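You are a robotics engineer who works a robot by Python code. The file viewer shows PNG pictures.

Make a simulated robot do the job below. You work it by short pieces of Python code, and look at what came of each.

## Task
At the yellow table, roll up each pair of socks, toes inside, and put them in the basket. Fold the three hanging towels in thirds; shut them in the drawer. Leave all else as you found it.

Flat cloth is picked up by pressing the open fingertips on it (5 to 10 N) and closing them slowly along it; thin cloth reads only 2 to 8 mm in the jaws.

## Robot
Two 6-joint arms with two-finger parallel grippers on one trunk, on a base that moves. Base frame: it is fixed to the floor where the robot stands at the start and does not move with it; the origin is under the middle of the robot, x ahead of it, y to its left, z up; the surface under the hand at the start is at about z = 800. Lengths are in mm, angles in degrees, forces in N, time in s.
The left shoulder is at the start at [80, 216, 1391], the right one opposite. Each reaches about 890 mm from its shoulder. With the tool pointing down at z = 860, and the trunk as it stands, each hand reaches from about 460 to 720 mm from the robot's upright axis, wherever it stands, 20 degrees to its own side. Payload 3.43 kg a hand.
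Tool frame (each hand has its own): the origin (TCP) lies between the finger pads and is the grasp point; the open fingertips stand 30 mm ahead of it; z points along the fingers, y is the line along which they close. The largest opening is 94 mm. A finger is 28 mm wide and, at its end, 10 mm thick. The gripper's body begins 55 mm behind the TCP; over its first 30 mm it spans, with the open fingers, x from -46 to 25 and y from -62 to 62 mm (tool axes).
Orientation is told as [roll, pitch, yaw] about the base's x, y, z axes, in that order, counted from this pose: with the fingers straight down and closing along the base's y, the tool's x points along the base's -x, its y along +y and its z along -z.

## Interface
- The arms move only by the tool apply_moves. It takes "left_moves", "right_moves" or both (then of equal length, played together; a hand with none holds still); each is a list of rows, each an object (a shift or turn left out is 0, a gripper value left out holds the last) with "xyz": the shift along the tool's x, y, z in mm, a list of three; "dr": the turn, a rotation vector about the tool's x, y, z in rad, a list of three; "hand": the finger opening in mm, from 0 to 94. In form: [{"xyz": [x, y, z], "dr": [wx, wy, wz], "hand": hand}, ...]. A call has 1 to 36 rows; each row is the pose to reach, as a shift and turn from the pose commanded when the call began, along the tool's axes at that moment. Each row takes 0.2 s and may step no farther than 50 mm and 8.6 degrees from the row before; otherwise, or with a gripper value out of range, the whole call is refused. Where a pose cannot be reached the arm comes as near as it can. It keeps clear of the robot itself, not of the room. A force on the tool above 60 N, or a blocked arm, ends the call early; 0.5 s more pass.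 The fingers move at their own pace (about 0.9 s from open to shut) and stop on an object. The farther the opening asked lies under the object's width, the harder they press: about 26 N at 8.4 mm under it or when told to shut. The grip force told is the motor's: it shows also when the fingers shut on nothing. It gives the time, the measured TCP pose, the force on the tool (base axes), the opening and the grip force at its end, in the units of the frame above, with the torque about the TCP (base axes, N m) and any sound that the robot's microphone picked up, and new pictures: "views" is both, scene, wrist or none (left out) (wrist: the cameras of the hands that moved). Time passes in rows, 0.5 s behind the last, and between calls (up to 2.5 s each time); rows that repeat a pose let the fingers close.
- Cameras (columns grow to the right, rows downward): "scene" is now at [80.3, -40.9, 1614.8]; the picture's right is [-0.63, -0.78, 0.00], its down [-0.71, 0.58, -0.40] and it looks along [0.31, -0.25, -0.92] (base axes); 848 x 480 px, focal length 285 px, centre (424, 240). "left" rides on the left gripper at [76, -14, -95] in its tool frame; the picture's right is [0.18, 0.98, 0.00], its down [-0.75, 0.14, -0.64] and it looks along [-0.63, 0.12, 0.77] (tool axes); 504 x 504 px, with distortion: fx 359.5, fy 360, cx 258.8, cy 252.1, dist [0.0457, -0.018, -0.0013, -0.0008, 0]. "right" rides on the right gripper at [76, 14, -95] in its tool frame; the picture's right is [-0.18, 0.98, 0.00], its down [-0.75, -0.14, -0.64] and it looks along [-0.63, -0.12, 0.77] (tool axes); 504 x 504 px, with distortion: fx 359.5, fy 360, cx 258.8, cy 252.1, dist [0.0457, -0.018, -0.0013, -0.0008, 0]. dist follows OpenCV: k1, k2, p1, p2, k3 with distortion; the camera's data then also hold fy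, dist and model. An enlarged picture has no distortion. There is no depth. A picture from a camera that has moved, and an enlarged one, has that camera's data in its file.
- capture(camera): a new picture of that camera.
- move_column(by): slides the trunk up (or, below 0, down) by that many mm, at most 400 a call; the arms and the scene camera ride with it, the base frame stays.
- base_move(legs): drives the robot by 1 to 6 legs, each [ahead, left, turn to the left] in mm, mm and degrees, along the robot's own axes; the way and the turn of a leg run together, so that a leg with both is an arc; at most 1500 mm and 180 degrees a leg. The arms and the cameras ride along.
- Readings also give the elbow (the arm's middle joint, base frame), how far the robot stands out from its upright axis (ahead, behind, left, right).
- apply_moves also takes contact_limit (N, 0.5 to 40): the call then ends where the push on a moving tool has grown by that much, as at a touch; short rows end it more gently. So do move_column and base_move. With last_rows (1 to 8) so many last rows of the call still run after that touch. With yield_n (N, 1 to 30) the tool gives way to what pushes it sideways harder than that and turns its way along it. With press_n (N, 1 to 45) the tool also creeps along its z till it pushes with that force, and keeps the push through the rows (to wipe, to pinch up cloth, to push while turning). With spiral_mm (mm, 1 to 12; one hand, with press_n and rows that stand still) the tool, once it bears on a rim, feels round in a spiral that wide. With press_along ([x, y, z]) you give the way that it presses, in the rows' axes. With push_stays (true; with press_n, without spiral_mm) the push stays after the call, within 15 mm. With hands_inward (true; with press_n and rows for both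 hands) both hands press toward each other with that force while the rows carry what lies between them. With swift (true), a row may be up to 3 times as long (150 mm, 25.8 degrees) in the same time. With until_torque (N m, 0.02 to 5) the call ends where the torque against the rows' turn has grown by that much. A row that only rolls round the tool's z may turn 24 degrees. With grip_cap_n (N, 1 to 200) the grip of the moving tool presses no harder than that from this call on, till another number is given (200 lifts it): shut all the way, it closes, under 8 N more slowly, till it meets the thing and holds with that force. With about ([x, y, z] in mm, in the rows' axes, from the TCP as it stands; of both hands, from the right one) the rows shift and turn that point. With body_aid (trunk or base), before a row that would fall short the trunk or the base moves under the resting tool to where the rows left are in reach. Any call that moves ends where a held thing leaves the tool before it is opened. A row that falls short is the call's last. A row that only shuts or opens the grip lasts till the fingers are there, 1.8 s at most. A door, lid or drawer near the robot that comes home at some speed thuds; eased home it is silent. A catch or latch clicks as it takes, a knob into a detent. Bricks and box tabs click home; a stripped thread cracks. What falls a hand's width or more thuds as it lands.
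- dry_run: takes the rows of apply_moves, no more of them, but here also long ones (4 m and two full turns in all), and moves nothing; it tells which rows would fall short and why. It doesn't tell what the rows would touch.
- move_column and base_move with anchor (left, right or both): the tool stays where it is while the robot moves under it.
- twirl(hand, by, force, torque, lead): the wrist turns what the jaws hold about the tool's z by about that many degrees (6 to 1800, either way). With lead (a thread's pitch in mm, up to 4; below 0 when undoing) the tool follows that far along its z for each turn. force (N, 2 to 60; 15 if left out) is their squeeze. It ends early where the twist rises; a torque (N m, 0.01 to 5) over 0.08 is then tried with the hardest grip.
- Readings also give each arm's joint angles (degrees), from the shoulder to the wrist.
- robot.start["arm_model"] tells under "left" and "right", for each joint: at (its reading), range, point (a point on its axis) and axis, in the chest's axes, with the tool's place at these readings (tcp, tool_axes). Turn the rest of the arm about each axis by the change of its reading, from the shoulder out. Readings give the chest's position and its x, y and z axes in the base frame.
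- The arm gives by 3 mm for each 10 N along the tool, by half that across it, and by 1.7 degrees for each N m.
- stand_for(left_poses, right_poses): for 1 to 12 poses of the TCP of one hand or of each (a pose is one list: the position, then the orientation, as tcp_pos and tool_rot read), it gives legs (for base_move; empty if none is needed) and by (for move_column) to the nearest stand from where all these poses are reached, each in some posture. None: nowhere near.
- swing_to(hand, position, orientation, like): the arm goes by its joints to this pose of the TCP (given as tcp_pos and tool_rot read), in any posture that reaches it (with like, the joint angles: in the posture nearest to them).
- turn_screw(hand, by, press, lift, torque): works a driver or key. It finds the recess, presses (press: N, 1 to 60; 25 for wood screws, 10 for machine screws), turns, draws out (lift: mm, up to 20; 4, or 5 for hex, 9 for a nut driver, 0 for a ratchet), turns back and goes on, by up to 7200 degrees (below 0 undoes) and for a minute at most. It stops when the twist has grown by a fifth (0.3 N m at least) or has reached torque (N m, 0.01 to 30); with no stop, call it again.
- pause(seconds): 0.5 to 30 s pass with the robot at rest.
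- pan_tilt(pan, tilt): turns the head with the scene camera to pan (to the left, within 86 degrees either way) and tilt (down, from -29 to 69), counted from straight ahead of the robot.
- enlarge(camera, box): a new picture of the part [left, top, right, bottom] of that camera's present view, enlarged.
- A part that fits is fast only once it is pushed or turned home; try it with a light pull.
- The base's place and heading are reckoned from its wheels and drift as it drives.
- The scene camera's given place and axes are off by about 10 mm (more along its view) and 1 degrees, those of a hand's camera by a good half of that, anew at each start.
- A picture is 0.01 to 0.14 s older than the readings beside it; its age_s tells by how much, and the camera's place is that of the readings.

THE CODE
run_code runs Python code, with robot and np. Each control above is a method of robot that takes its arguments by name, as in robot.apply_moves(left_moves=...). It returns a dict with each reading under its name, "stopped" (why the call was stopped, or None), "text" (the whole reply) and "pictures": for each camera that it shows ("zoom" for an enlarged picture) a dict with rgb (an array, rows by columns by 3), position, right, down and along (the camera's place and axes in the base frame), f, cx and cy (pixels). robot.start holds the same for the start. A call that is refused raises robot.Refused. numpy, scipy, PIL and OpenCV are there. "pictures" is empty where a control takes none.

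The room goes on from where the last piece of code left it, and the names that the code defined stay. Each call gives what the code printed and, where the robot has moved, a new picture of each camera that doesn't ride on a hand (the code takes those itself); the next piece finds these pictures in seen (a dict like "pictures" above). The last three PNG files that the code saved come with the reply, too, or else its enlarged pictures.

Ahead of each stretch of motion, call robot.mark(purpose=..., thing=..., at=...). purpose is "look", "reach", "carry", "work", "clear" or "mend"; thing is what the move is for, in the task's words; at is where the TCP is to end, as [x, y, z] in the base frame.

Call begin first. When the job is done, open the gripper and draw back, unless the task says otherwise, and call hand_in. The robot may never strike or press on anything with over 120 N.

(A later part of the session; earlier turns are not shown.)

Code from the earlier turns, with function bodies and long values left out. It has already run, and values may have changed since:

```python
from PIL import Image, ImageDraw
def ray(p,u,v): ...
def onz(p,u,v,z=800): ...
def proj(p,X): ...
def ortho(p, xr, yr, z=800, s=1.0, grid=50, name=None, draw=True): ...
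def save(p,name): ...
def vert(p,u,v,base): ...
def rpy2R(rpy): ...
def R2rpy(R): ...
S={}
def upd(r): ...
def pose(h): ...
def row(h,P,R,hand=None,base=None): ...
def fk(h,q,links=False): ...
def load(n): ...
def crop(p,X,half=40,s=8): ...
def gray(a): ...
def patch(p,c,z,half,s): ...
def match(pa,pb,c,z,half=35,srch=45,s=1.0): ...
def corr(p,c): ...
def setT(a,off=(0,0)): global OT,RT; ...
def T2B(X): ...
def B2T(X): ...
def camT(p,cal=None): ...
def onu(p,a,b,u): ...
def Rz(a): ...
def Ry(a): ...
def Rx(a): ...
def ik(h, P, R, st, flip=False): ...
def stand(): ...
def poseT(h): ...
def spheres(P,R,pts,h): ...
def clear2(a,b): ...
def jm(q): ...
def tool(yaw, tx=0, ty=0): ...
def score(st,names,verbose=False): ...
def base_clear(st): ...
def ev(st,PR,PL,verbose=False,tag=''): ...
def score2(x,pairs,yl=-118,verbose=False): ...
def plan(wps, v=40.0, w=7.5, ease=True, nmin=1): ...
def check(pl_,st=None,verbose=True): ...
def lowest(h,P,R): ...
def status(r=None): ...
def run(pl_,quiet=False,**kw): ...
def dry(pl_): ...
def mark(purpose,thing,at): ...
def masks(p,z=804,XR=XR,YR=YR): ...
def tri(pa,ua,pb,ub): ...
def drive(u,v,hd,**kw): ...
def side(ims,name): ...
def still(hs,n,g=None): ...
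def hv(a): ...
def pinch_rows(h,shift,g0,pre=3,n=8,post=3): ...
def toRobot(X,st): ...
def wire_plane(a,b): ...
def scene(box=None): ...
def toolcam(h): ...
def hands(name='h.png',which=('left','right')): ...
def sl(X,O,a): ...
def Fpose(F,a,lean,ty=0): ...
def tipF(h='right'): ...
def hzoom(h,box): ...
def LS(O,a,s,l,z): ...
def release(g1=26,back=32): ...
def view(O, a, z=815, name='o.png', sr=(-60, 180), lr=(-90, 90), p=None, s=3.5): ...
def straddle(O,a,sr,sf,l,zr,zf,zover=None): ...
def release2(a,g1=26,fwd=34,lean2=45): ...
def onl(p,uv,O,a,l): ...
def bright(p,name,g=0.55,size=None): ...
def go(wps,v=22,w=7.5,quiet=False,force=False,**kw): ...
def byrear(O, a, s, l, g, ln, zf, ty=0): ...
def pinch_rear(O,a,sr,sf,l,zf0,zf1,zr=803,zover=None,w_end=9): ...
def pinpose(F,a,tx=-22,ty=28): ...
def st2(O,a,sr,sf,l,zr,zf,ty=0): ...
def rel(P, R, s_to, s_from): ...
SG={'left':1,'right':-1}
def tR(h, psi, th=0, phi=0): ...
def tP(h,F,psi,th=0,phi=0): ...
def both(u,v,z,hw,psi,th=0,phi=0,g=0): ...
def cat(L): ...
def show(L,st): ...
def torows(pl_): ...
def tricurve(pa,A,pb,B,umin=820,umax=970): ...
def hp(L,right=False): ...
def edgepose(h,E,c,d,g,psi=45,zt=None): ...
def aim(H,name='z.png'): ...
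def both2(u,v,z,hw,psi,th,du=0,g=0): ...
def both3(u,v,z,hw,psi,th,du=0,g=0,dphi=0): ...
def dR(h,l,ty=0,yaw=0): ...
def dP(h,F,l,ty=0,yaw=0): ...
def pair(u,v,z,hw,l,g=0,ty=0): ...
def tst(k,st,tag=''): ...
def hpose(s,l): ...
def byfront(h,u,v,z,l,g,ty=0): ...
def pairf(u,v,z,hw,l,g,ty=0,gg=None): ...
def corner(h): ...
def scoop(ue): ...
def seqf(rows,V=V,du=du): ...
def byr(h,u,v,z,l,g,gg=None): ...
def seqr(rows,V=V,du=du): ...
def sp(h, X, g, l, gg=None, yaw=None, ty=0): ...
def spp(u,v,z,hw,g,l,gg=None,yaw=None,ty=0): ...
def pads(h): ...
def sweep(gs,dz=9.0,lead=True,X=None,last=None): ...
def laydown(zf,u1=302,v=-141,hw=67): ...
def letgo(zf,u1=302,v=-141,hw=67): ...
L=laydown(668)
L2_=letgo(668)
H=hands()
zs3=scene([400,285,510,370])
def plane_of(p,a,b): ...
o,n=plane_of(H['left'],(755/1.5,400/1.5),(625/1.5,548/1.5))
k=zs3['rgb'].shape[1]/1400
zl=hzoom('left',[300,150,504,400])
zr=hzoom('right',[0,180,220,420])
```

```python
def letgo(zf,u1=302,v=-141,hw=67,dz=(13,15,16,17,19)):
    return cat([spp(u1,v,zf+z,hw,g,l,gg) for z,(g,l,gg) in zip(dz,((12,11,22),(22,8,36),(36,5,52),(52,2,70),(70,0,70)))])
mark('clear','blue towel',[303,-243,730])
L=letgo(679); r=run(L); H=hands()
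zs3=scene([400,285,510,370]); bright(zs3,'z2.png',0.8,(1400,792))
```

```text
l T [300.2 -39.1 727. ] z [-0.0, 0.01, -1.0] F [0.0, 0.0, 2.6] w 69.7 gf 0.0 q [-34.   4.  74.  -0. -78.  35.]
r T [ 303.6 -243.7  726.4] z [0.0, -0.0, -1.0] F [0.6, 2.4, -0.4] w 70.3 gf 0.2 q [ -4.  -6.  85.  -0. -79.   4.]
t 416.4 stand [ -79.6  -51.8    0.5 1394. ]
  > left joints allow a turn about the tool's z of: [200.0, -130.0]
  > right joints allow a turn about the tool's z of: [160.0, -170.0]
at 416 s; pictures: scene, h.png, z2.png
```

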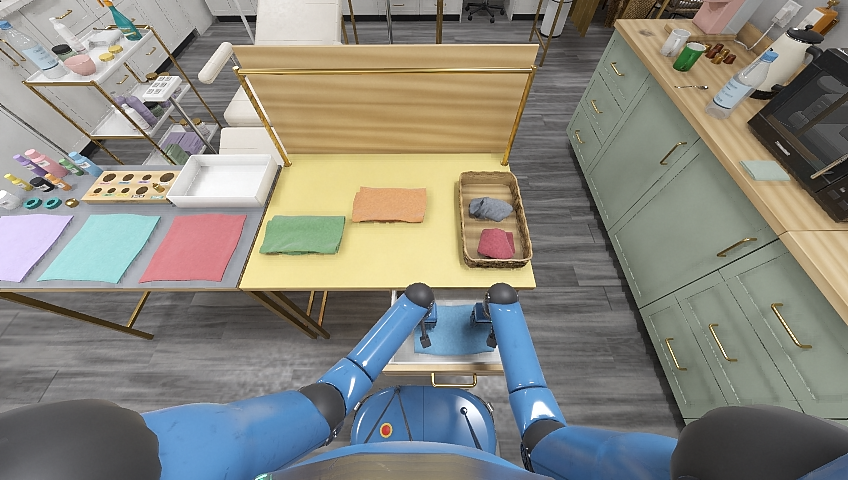

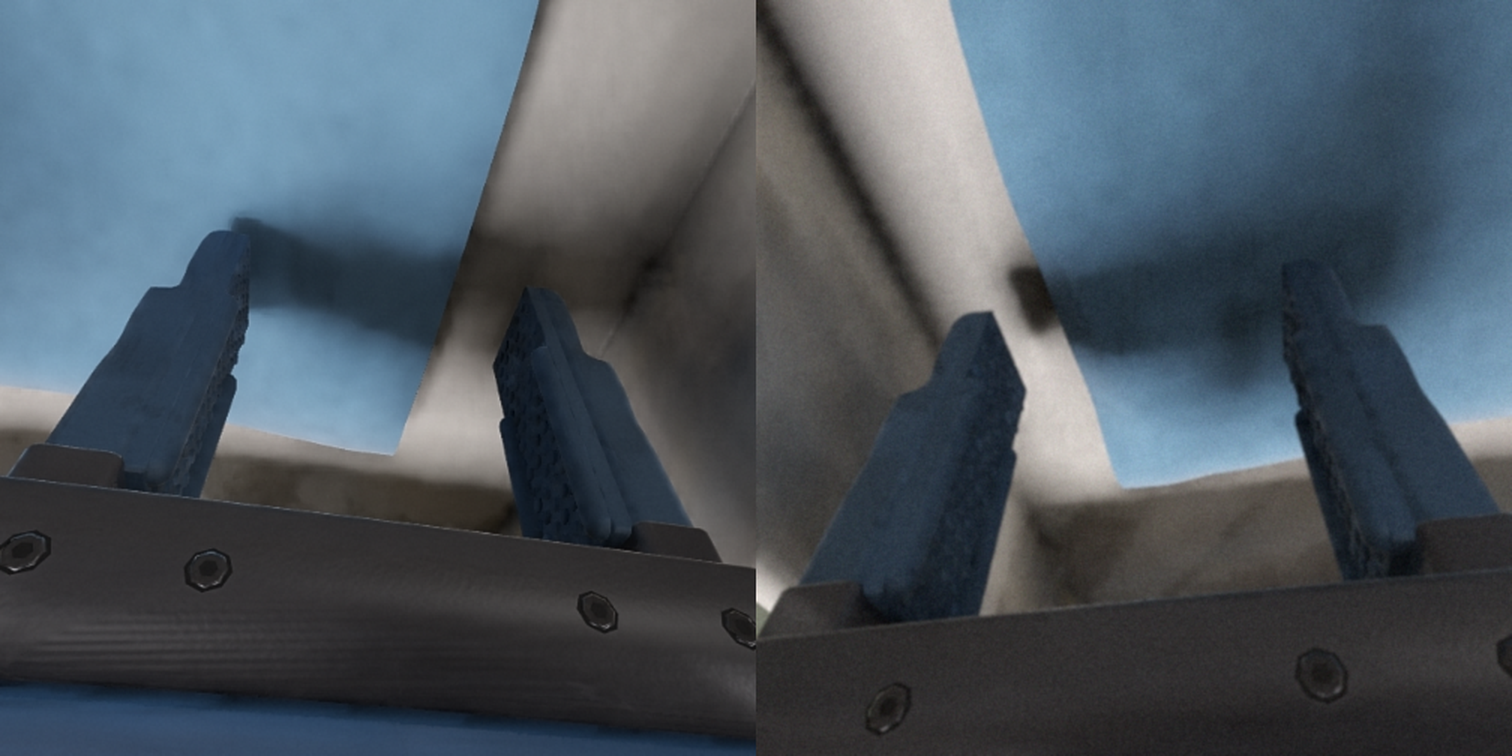

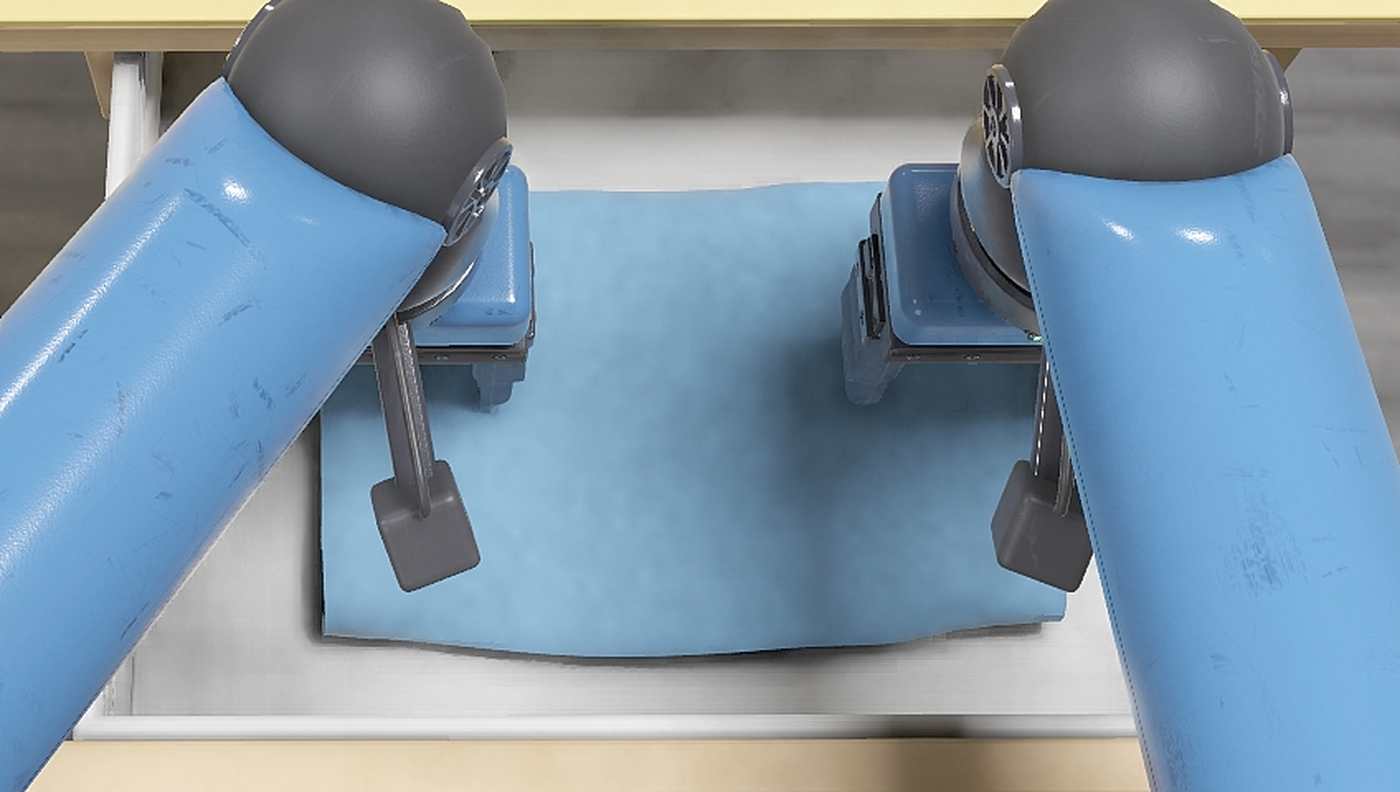

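```python
zs4=scene([245,170,445,270]); ortho(zs4,(440,820),(-100,540),z=812,s=2.2,grid=20,name='o.png')
print(S['stands out'])
for st in ((-20,100,0.5,1325),(-20,80,0.5,1325),(-20,110,0.5,1315),(-20,60,5,1325)):
    print(st)
    tst(spp(690,78,809,65,76,6),st,'or open'); tst(spp(690,78,809,67,13,18),st,'or shut')
    tst(spp(562,356,809,65,76,6),st,'gr open'); tst(spp(562,356,809,67,13,18),st,'gr shut')
    tst(spp(292,-130,858,57,12,20),st,'over'); tst(spp(302,-141,705,67,12,11),st,'down')
```

```text
[430.0, 340.0, 380.0, 380.0]
(-20, 100, 0.5, 1325)
or open l q[-10.  60.  13.   6. -72.   9.] sl -16 elbow [ 406.  155. 1176.] | r q[ -5.  60.  13.   6. -72.   3.] sl -11 elbow [ 410. -184. 1175.] aa 81
or shut l q[ -9.  59.  13.  19. -70.   3.] sl -17 elbow [ 406.  165. 1172.] | r q[ -4.  59.  13.  19. -72.  -3.] sl -13 elbow [ 409. -194. 1171.] aa 66
gr open l q[  18.   29.   69.    6. -100.  -16.] sl 82 elbow [ 279.  280. 1027.] | r q[-34.  49.  33.   5. -79.  33.] sl 11 elbow [ 328.  -49. 1117.] aa 81
gr shut l q[  20.   30.   66.   17. -102.  -16.] sl 73 elbow [ 282.  288. 1031.] | r q[-32.  46.  38.  16. -75.  29.] sl 16 elbow [ 322.  -62. 1101.] aa 66
over l q[ -53.    7.  109.   12. -100.   57.] sl 228 elbow [128. 151. 970.] | r q[  35.   -8.  126.   21. -128.  -24.] sl 308 elbow [  66. -206.  961.] aa 53
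down l q[-55.  10.  79.   6. -80.  55.] sl 112 elbow [137. 134. 975.] | r q[ 31. -12. 103.   9. -97. -31.] sl 202 elbow [  48. -197.  963.] aa 39
(-20, 80, 0.5, 1325)
or open l q[ -9.  60.  13.   6. -72.   7.] sl -13 elbow [ 408.  165. 1175.] | r q[ -7.  60.  13.   6. -72.   5.] sl -13 elbow [ 409. -174. 1175.] aa 81
or shut l q[ -7.  59.  13.  19. -70.   1.] sl -14 elbow [ 407.  175. 1171.] | r q[ -6.  59.  13.  19. -71.  -1.] sl -15 elbow [ 408. -184. 1171.] aa 66
gr open l q[  20.   31.   67.    6. -100.  -19.] sl 76 elbow [ 283.  289. 1032.] | r q[-35.  57.  18.   5. -71.  33.] sl 0 elbow [ 344.  -28. 1158.] aa 81
gr shut l q[  22.   32.   64.   17. -102.  -19.] sl 67 elbow [ 286.  298. 1037.] | r q[-34.  51.  28.  16. -70.  29.] sl 6 elbow [ 332.  -45. 1125.] aa 66
over l q[ -51.    5.  112.   12. -101.   56.] sl 241 elbow [121. 164. 967.] | r q[  31.  -10.  128.   21. -127.  -20.] sl 316 elbow [  56. -201.  962.] aa 53
down l q[-53.   7.  83.   7. -81.  53.] sl 124 elbow [129. 149. 971.] | r q[ 28. -13. 105.  10. -97. -27.] sl 207 elbow [  39. -194.  964.] aa 39
(-20, 110, 0.5, 1315)
or open l q[-11.  61.  13.   6. -72.  10.] sl -14 elbow [ 408.  150. 1170.] | r q[ -5.  60.  13.   6. -73.   2.] sl -6 elbow [ 412. -189. 1169.] aa 81
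or shut l q[-10.  60.  13.  19. -70.   4.] sl -14 elbow [ 407.  159. 1166.] | r q[ -3.  60.  13.  19. -73.  -3.] sl -9 elbow [ 411. -199. 1165.] aa 66
gr open l q[  17.   29.   72.    6. -102.  -15.] sl 89 elbow [ 278.  276. 1015.] | r q[-33.  46.  41.   5. -84.  32.] sl 20 elbow [ 321.  -59. 1092.] aa 81
gr shut l q[  19.   30.   69.   18. -104.  -15.] sl 81 elbow [ 280.  284. 1019.] | r q[-32.  44.  44.  16. -79.  29.] sl 25 elbow [ 316.  -70. 1079.] aa 66
over l q[ -54.    9.  109.   12. -101.   58.] sl 227 elbow [133. 142. 962.] | r q[  36.   -7.  127.   21. -130.  -25.] sl 310 elbow [  74. -212.  951.] aa 53
down l q[-56.  11.  80.   6. -82.  56.] sl 113 elbow [140. 127. 967.] | r q[ 33. -11. 104.   9. -99. -32.] sl 207 elbow [  53. -198.  952.] aa 39
(-20, 60, 5, 1325)
or open l q[-12.  60.  13.   6. -72.   6.] sl -27 elbow [ 406.  148. 1178.] | r q[ -4.  59.  13.   6. -71.   6.] sl 0 elbow [ 410. -192. 1172.] aa 81
or shut l q[-10.  60.  13.  19. -71.   0.] sl -29 elbow [ 406.  157. 1174.] | r q[ -2.  59.  13.  19. -70.   0.] sl -1 elbow [ 408. -202. 1168.] aa 66
gr open l q[ 16.  35.  60.   6. -97. -20.] sl 57 elbow [ 308.  282. 1049.] | r q[-33.  52.  27.   5. -76.  36.] sl 5 elbow [ 340.  -48. 1132.] aa 81
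gr shut l q[ 18.  36.  56.  17. -99. -20.] sl 48 elbow [ 313.  291. 1055.] | r q[-31.  48.  34.  15. -72.  32.] sl 12 elbow [ 331.  -62. 1111.] aa 66
over l q[ -52.    5.  112.   13. -101.   53.] sl 241 elbow [120. 164. 967.] | r q[  35.  -14.  131.   21. -126.  -20.] sl 331 elbow [  39. -187.  964.] aa 53
down l q[-55.   7.  83.   7. -82.  50.] sl 124 elbow [128. 148. 970.] | r q[ 31. -16. 107.  10. -96. -27.] sl 219 elbow [  23. -181.  967.] aa 39
at 416 s; pictures: o.png
```

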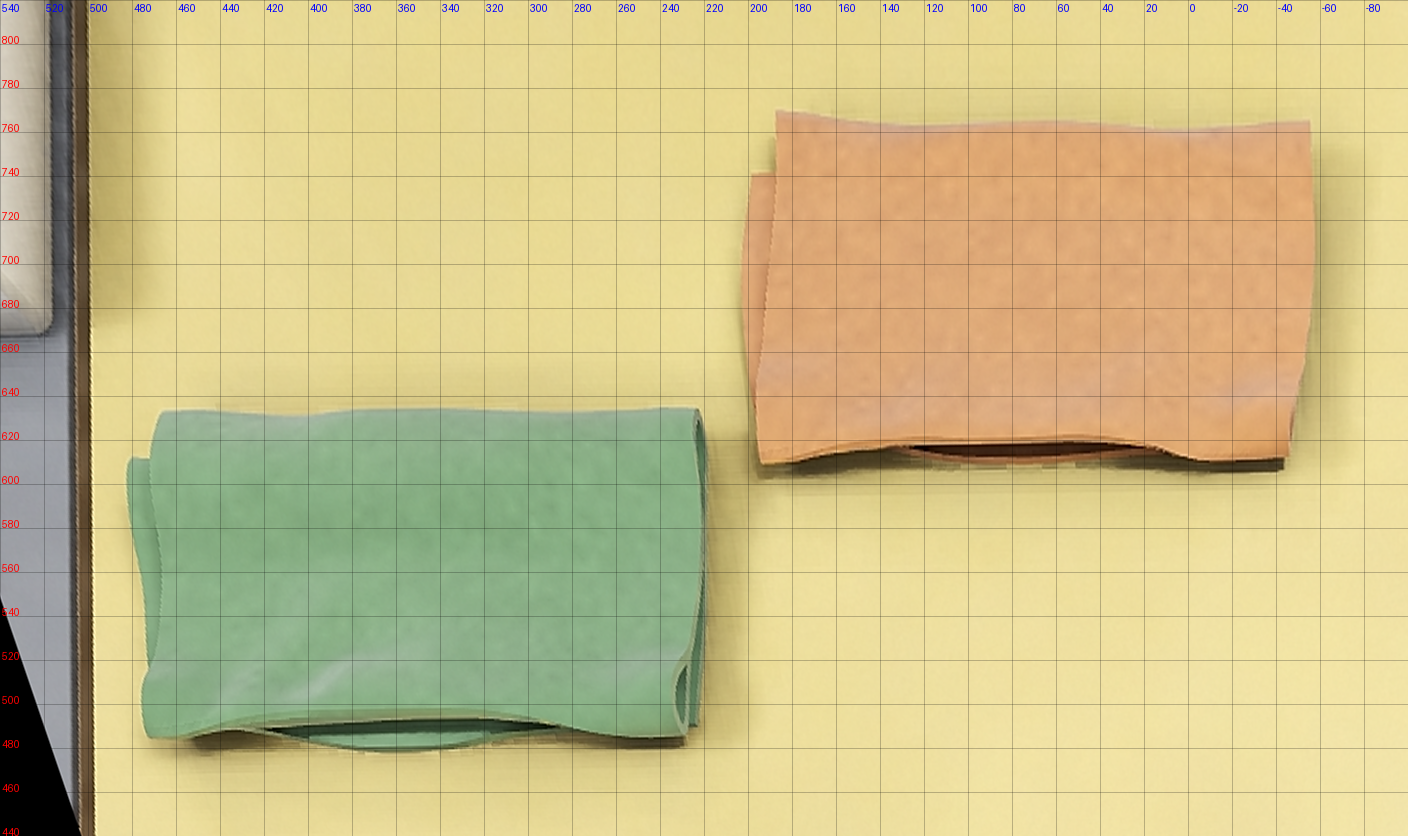

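```python
def spt(u,v,z,hw,g,l,ty,gg=None):
    # (u,z): near corner of the inner fingertips
    t=np.radians(ty); return spp(u+14*np.cos(t),v,z+14*np.sin(t),hw,g,l,gg,ty=ty)
stO=(-20,20,0.5,1394)
tst(spt(672,75,809,63,80,4,26),stO,'touch'); tst(spt(672,75,835,63,80,4,26),stO,'above'); tst(spt(640,48,809,63,80,4,18),stO,'mid'); tst(spt(572,30,809,63,80,5.5,0),stO,'end')
tst(spp(586,30,809,67,13,18),stO,'shut'); tst(spp(586,30,858,57,13,20),stO,'lift')
for ty in(0,6): tst(spp(292,-130,858,57,12,20,ty=ty),stO,'over'); tst(spp(283,-141,790,57,12,20,ty=ty),stO,'in'); tst(spp(302,-141,710,67,12,11,ty=ty),stO,'down')
w1=spp(302,-141,735,67,70,0); w2=spp(305,-135,775,70,72,0); w3=spp(318,-75,815,90,76,2,ty=4)
wp=cat([w1,w2,w3]); pl0=plan(wp,v=28); check(pl0); dry(pl0)
mark('reach','orange towel',spt(672,75,809,63,80,4,26)['right'][0])
r=go(wp,v=28); H=hands()
zs3=scene([400,285,510,370]); ortho(zs3,(160,420),(-340,60),z=690,s=3.3,grid=20,name='o.png')
```

```text
touch l q[ -5.  30.  53.   1. -57.   7.] sl 42 elbow [ 292.  195. 1099.] | r q[-16.  35.  44.  -4. -53.  18.] sl 26 elbow [ 309. -152. 1118.] aa 73
above l q[ -5.  29.  60.   1. -62.   7.] sl 56 elbow [ 286.  196. 1095.] | r q[-16.  33.  52.  -4. -59.  17.] sl 40 elbow [ 301. -154. 1111.] aa 73
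mid l q[ -8.  30.  55.   1. -67.   9.] sl 46 elbow [ 290.  185. 1098.] | r q[-13.  32.  51.  -0. -65.  13.] sl 38 elbow [ 299. -166. 1107.] aa 73
end l q[ -9.  31.  54.   5. -84.   9.] sl 44 elbow [ 296.  180. 1103.] | r q[-10.  32.  53.   5. -84.   9.] sl 41 elbow [ 300. -176. 1106.] aa 79
shut l q[ -7.  31.  53.  18. -82.   5.] sl 42 elbow [ 295.  189. 1102.] | r q[ -8.  32.  51.  18. -81.   5.] sl 38 elbow [ 300. -185. 1105.] aa 66
lift l q[ -7.  29.  64.  20. -90.   8.] sl 66 elbow [ 288.  189. 1097.] | r q[ -8.  30.  62.  20. -90.   8.] sl 63 elbow [ 292. -185. 1100.] aa 54
over l q[-44.  -5. 110.  14. -91.  47.] sl 232 elbow [  84.  212. 1030.] | r q[  19.  -17.  121.   20. -110.  -14.] sl 282 elbow [  12. -192. 1037.] aa 53
in l q[-47.  -5.  98.  14. -78.  46.] sl 181 elbow [  83.  213. 1030.] | r q[ 22. -18. 109.  19. -99. -21.] sl 229 elbow [   8. -186. 1038.] aa 53
down l q[-48.   2.  78.   8. -72.  46.] sl 107 elbow [ 113.  179. 1033.] | r q[ 15. -14.  94.  11. -83. -17.] sl 164 elbow [  27. -201. 1034.] aa 39
over l q[-48.  -8. 112.   9. -86.  50.] sl 242 elbow [  72.  224. 1030.] | r q[  21.  -21.  124.   21. -103.  -16.] sl 295 elbow [ -10. -181. 1043.] aa 53
in l q[-50.  -8. 100.   8. -73.  51.] sl 190 elbow [  73.  225. 1030.] | r q[ 25. -22. 112.  21. -93. -23.] sl 240 elbow [ -11. -174. 1044.] aa 53
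down l q[-51.  -1.  80.   2. -67.  51.] sl 115 elbow [ 101.  190. 1031.] | r q[ 17. -18.  96.  13. -76. -20.] sl 174 elbow [   6. -193. 1038.] aa 40
left rows 8 joint margins [ 72.  60.  41. 163.  19. 137.] slack 106 elbow low 974 body low 796
right rows 8 joint margins [ 97.  58.  39. 163.  19. 162.] slack 143 elbow low 974 body low 796
arm-arm 57
dry: every row is in reach
l T [314.5  54.2 843.7] z [0.07, -0.03, -1.0] F [1.4, -1.7, 0.9] w 76.7 gf 0.1 q [-19.  -6. 106.   0. -96.  20.]
r T [ 317.6 -204.2  843.6] z [0.07, 0.04, -1.0] F [-1.0, -1.4, 0.7] w 76.3 gf 0.0 q [-10.  -8. 108.   1. -96.  10.]
t 418.9 stand [ -79.6  -51.7    0.5 1394. ]
  > left joints allow a turn about the tool's z of: [190.0, -150.0]
  > right joints allow a turn about the tool's z of: [160.0, -180.0]
at 419 s; pictures: scene, h.png, o.png
```

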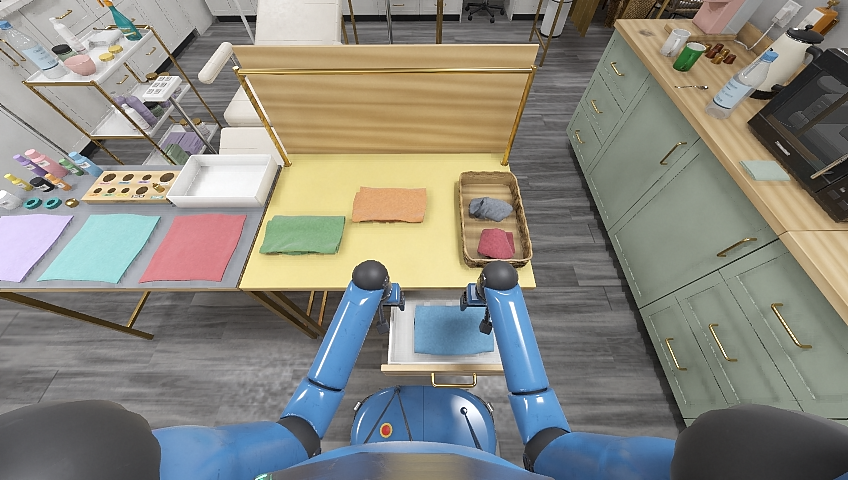

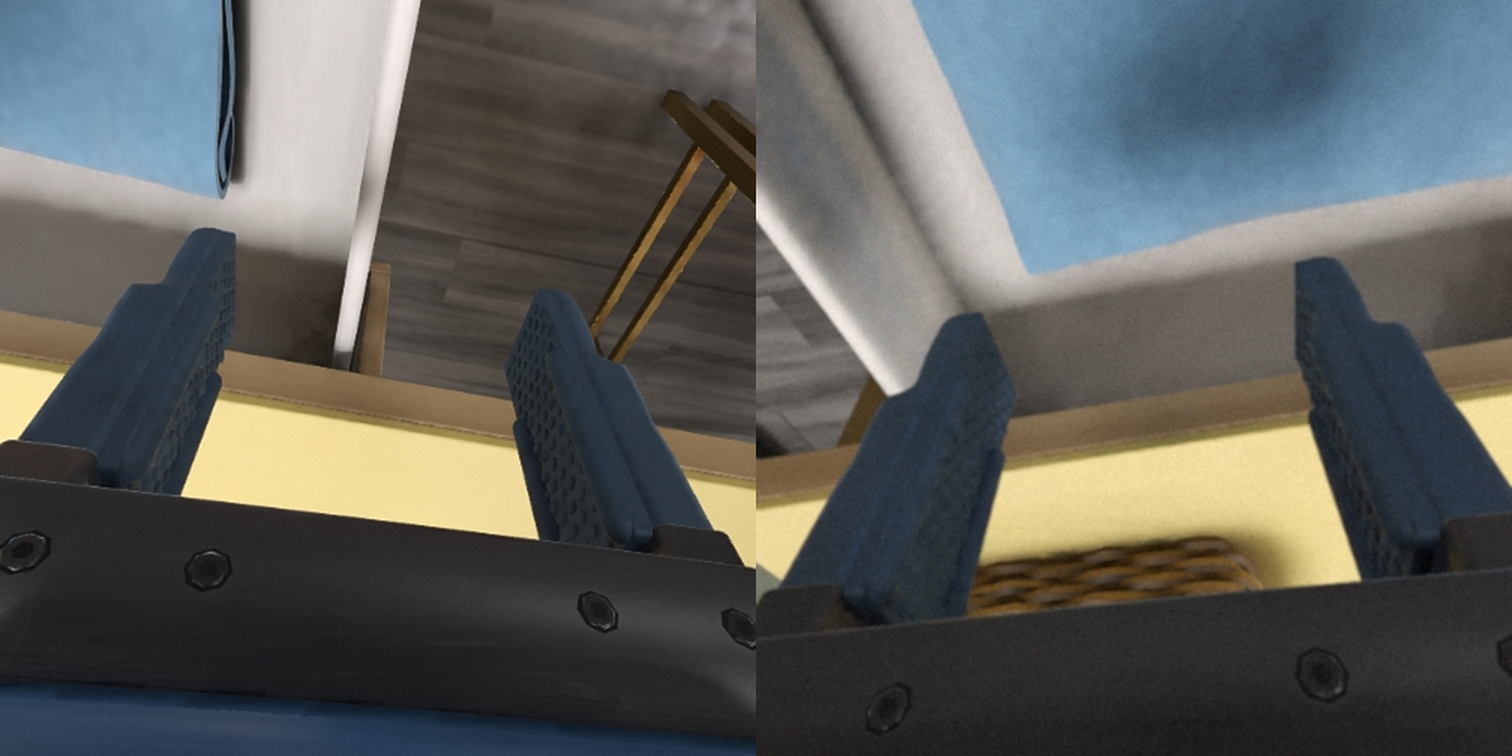

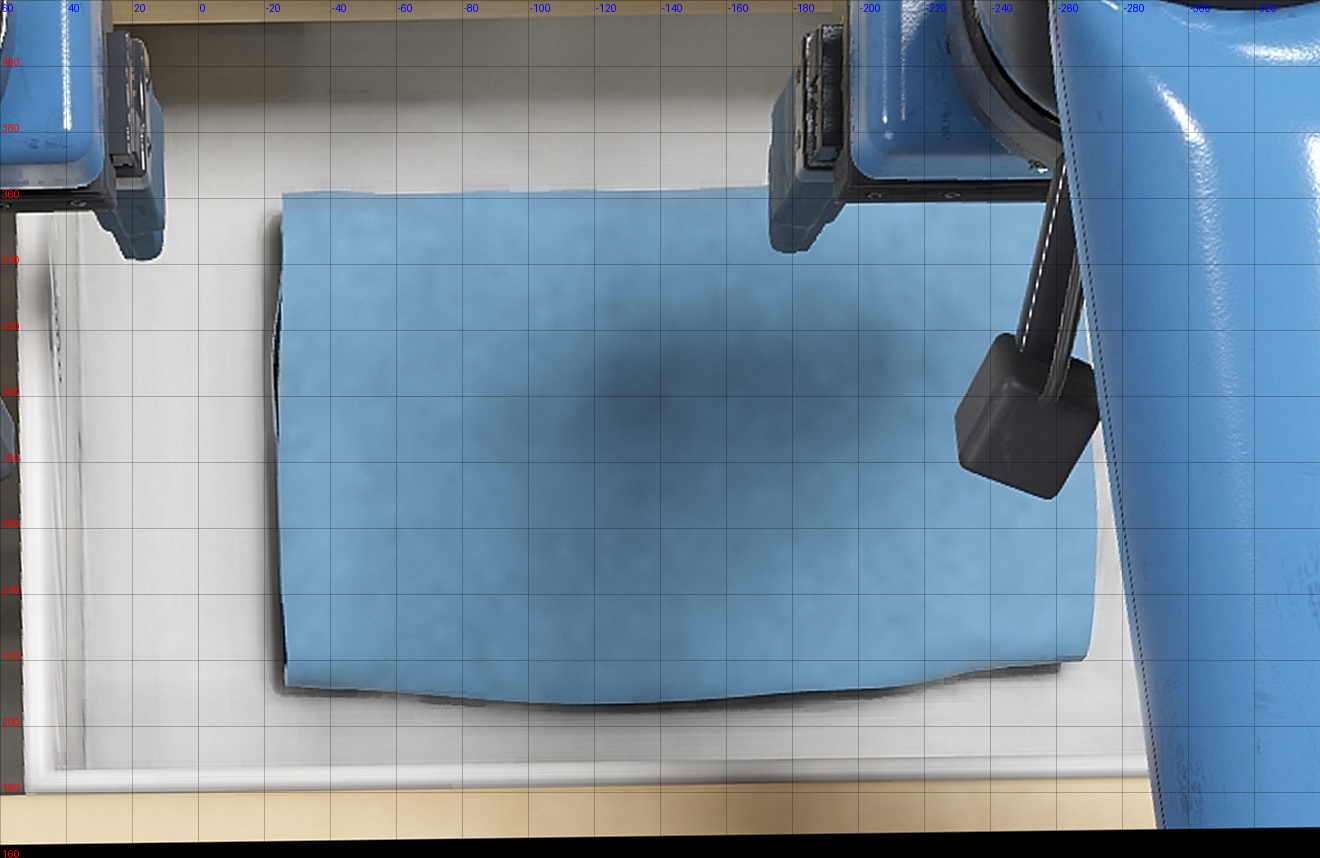

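```python
zl=hzoom('left',[80,0,220,140]); bright(zl,'z.png',0.7,(900,900))
```

```text
at 419 s; pictures: z.png
```

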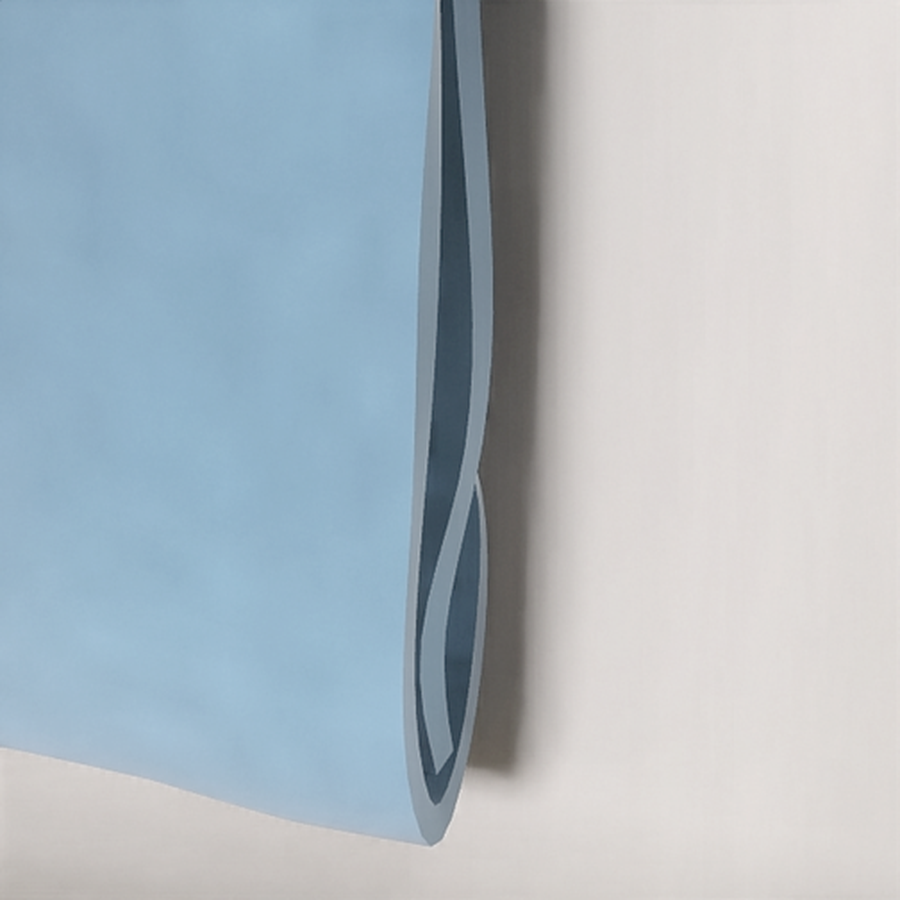

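```python
k=zl['rgb'].shape[1]/900
def onv(p,a,b,v):
    o,d=ray(p,a,b); return o+d*(v-o[1])/d[1]
for a,b,v in((437,5,-24.3),(425,150,-24.5),(416,300,-24.8),(414,450,-25.2),(407,600,-25.6),(403,700,-25.7),(412,800,-25.7)):
    print('A',onv(zl,a*k,b*k,v).round(1))
for a,b,v in((456,5,-23.5),(470,200,-22.5),(472,350,-22.3),(462,480,-23.5)):
    print('B top',onv(zl,a*k,b*k,v).round(1))
print('C far',onv(zl,486*k,600*k,-25.5).round(1), zl['position'])
zs3=scene([408,298,440,362]); bright(zs3,'z2.png',0.8,(1400,792))
```

```text
A [288.3 -24.3 677.7]
A [299.4 -24.5 681.1]
A [312.  -24.8 683.2]
A [326.2 -25.2 682.6]
A [341.  -25.6 684. ]
A [351.3 -25.7 685.4]
A [364.3 -25.7 682.1]
B top [288.7 -23.5 674.1]
B top [305.2 -22.5 672.2]
B top [319.2 -22.3 671.5]
B top [332.8 -23.5 670.2]
C far [353.6 -25.5 650.5] [231.8  42.2 931.4]
at 419 s; pictures: z2.png
```

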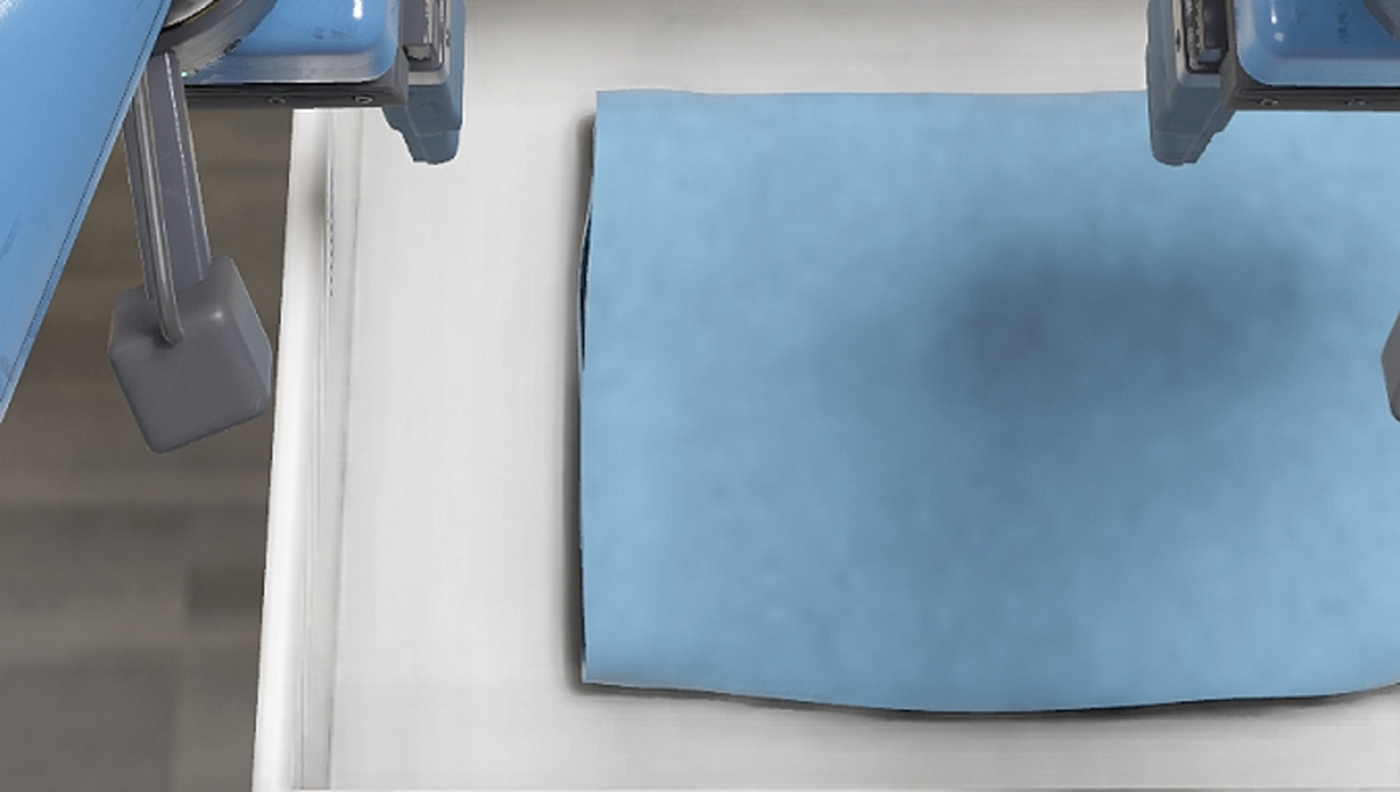

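```python
def movecam(p,P0,R0_,P1,R1):
    q=dict(p); M=R1@R0_.T; q['position']=P1+M@(p['position']-P0)
    for k_ in('right','down','along'): q[k_]=M@p[k_]
    return q
P0,R0_=poseT('left'); pold=movecam(H['left'],P0,R0_,np.array([300.2,-39.1,727.0]),tool(1,0.3))
eo=np.array([(540,0),(505,120),(470,235),(437,340),(413,410),(397,455)])/1.5
def edge3(pa,pts,pb,curve):
    out=[]; t=np.linspace(0,1,400); s=np.r_[0,np.cumsum(np.linalg.norm(np.diff(curve,axis=0),axis=1))]; s/=s[-1]
    cc=np.c_[np.interp(t,s,curve[:,0]),np.interp(t,s,curve[:,1])]
    for a in pts:
        best=min((tri(pa,a,pb,c) for c in cc),key=lambda x:x[1]); out.append((*best[0].round(1),round(best[1],2)))
    return out
for x in edge3(zl,np.array([(432,5),(425,150),(416,300),(414,450),(407,600),(403,700),(418,840)])*k,pold,eo): print(x)
print(pold['position'])
```

```text
(np.float64(285.1), np.float64(-20.9), np.float64(692.3), np.float64(0.03))
(np.float64(296.0), np.float64(-21.1), np.float64(694.0), np.float64(0.09))
(np.float64(307.8), np.float64(-21.3), np.float64(696.0), np.float64(0.01))
(np.float64(321.0), np.float64(-21.5), np.float64(696.5), np.float64(0.04))
(np.float64(334.9), np.float64(-21.8), np.float64(697.8), np.float64(0.0))
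(np.float64(345.0), np.float64(-22.1), np.float64(698.5), np.float64(0.08))
(np.float64(361.9), np.float64(-21.4), np.float64(693.9), np.float64(1.35))
[223.4 -54.5 819.3]
at 419 s; pictures: none, as the robot has not moved
```

```python
wp=cat([spp(345,-25,850,76,78,3,ty=7),spp(430,8,868,66,80,4,ty=13),spt(608,6,852,63,80,4,26)])
r=go(wp,v=36,quiet=True)
r=drive(-20,20,0.5); H=hands()
zs4=scene([330,170,470,270]); ortho(zs4,(560,820),(-120,280),z=812,s=3,grid=20,name='o.png')
```

```text
l T [665.3 178.8 884.3] z [0.44, -0.06, -0.9] F [-0.3, 1.6, 3.1] w 79.7 gf 0.1 q [ -5.  27.  66.   1. -66.   6.]
r T [668.5 -30.3 883.6] z [0.44, 0.07, -0.9] F [-0.3, 0.9, 1.2] w 79.2 gf 0.0 q [-16.  32.  58.  -4. -64.  17.]
t 422.9 stand [ -20.4   15.9    0.2 1394.1]
at 423 s; pictures: scene, h.png, o.png
```

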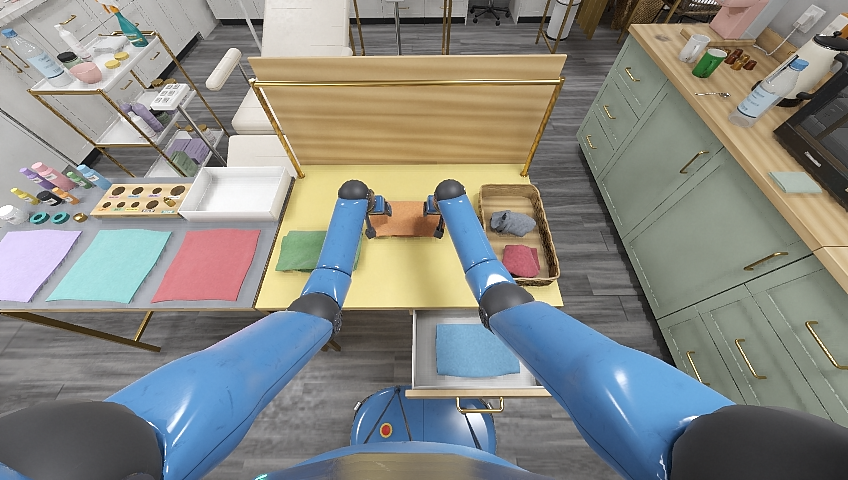

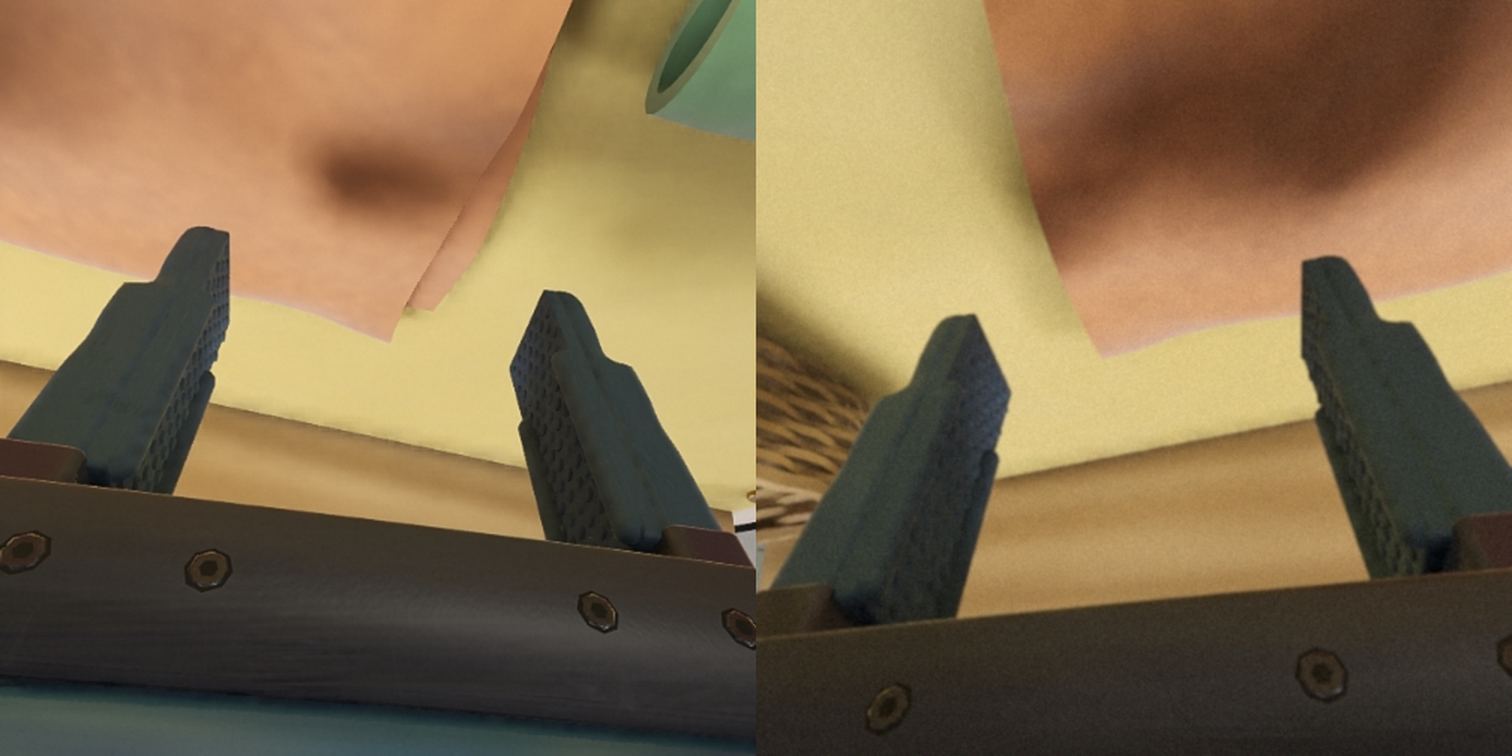

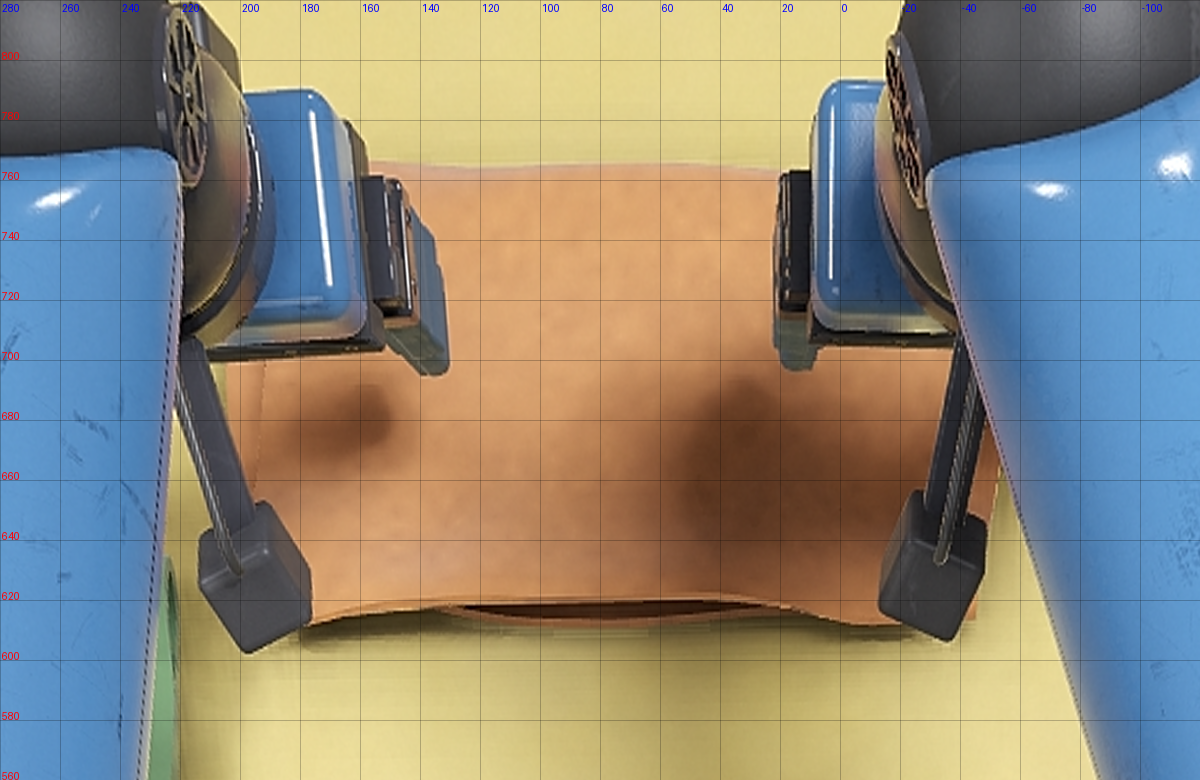

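```python
pl_,pr_=H['left'],H['right']
for nm,p_,pts in (('L B',pl_,[(543,85,807),(515,170,807),(480,245,807),(433,310,807)]),('L A',pl_,[(560,30,816),(530,110,814),(480,180,813),(440,245,814),(390,342,818)]),
                  ('R A',pr_,[(228,5,816),(255,125,813),(275,200,813),(305,275,814),(347,357,818)]),('green',pl_,[(648,113,810)])):
    print(nm,[onz(p_,a/1.5,b/1.5,z).round(0).tolist() for a,b,z in pts])
for h in SG: print(h,pads(h))
zs3=scene([395,295,565,420]); ortho(zs3,(100,420),(-360,80),z=755,s=3,grid=20,name='o.png')
zs5=scene([420,315,535,385]); ortho(zs5,(170,400),(-330,40),z=692,s=3.5,grid=20,name='o2.png')
```

```text
L B [[644.0, 204.0, 807.0], [671.0, 208.0, 807.0], [707.0, 210.0, 807.0], [755.0, 206.0, 807.0]]
L A [[626.0, 199.0, 816.0], [646.0, 202.0, 814.0], [672.0, 198.0, 813.0], [703.0, 195.0, 814.0], [773.0, 191.0, 818.0]]
R A [[619.0, -44.0, 816.0], [647.0, -49.0, 813.0], [672.0, -53.0, 813.0], [706.0, -54.0, 814.0], [761.0, -52.0, 818.0]]
green [[641.0, 230.0, 810.0]]
left ([679.1, 137.3, 860.2], [678.0, 216.8, 854.7], [677.9, 226.8, 854.0])
right ([680.8, 11.4, 859.6], [682.5, -67.5, 853.9], [682.7, -77.5, 853.2])
at 423 s; pictures: o.png, o2.png
```

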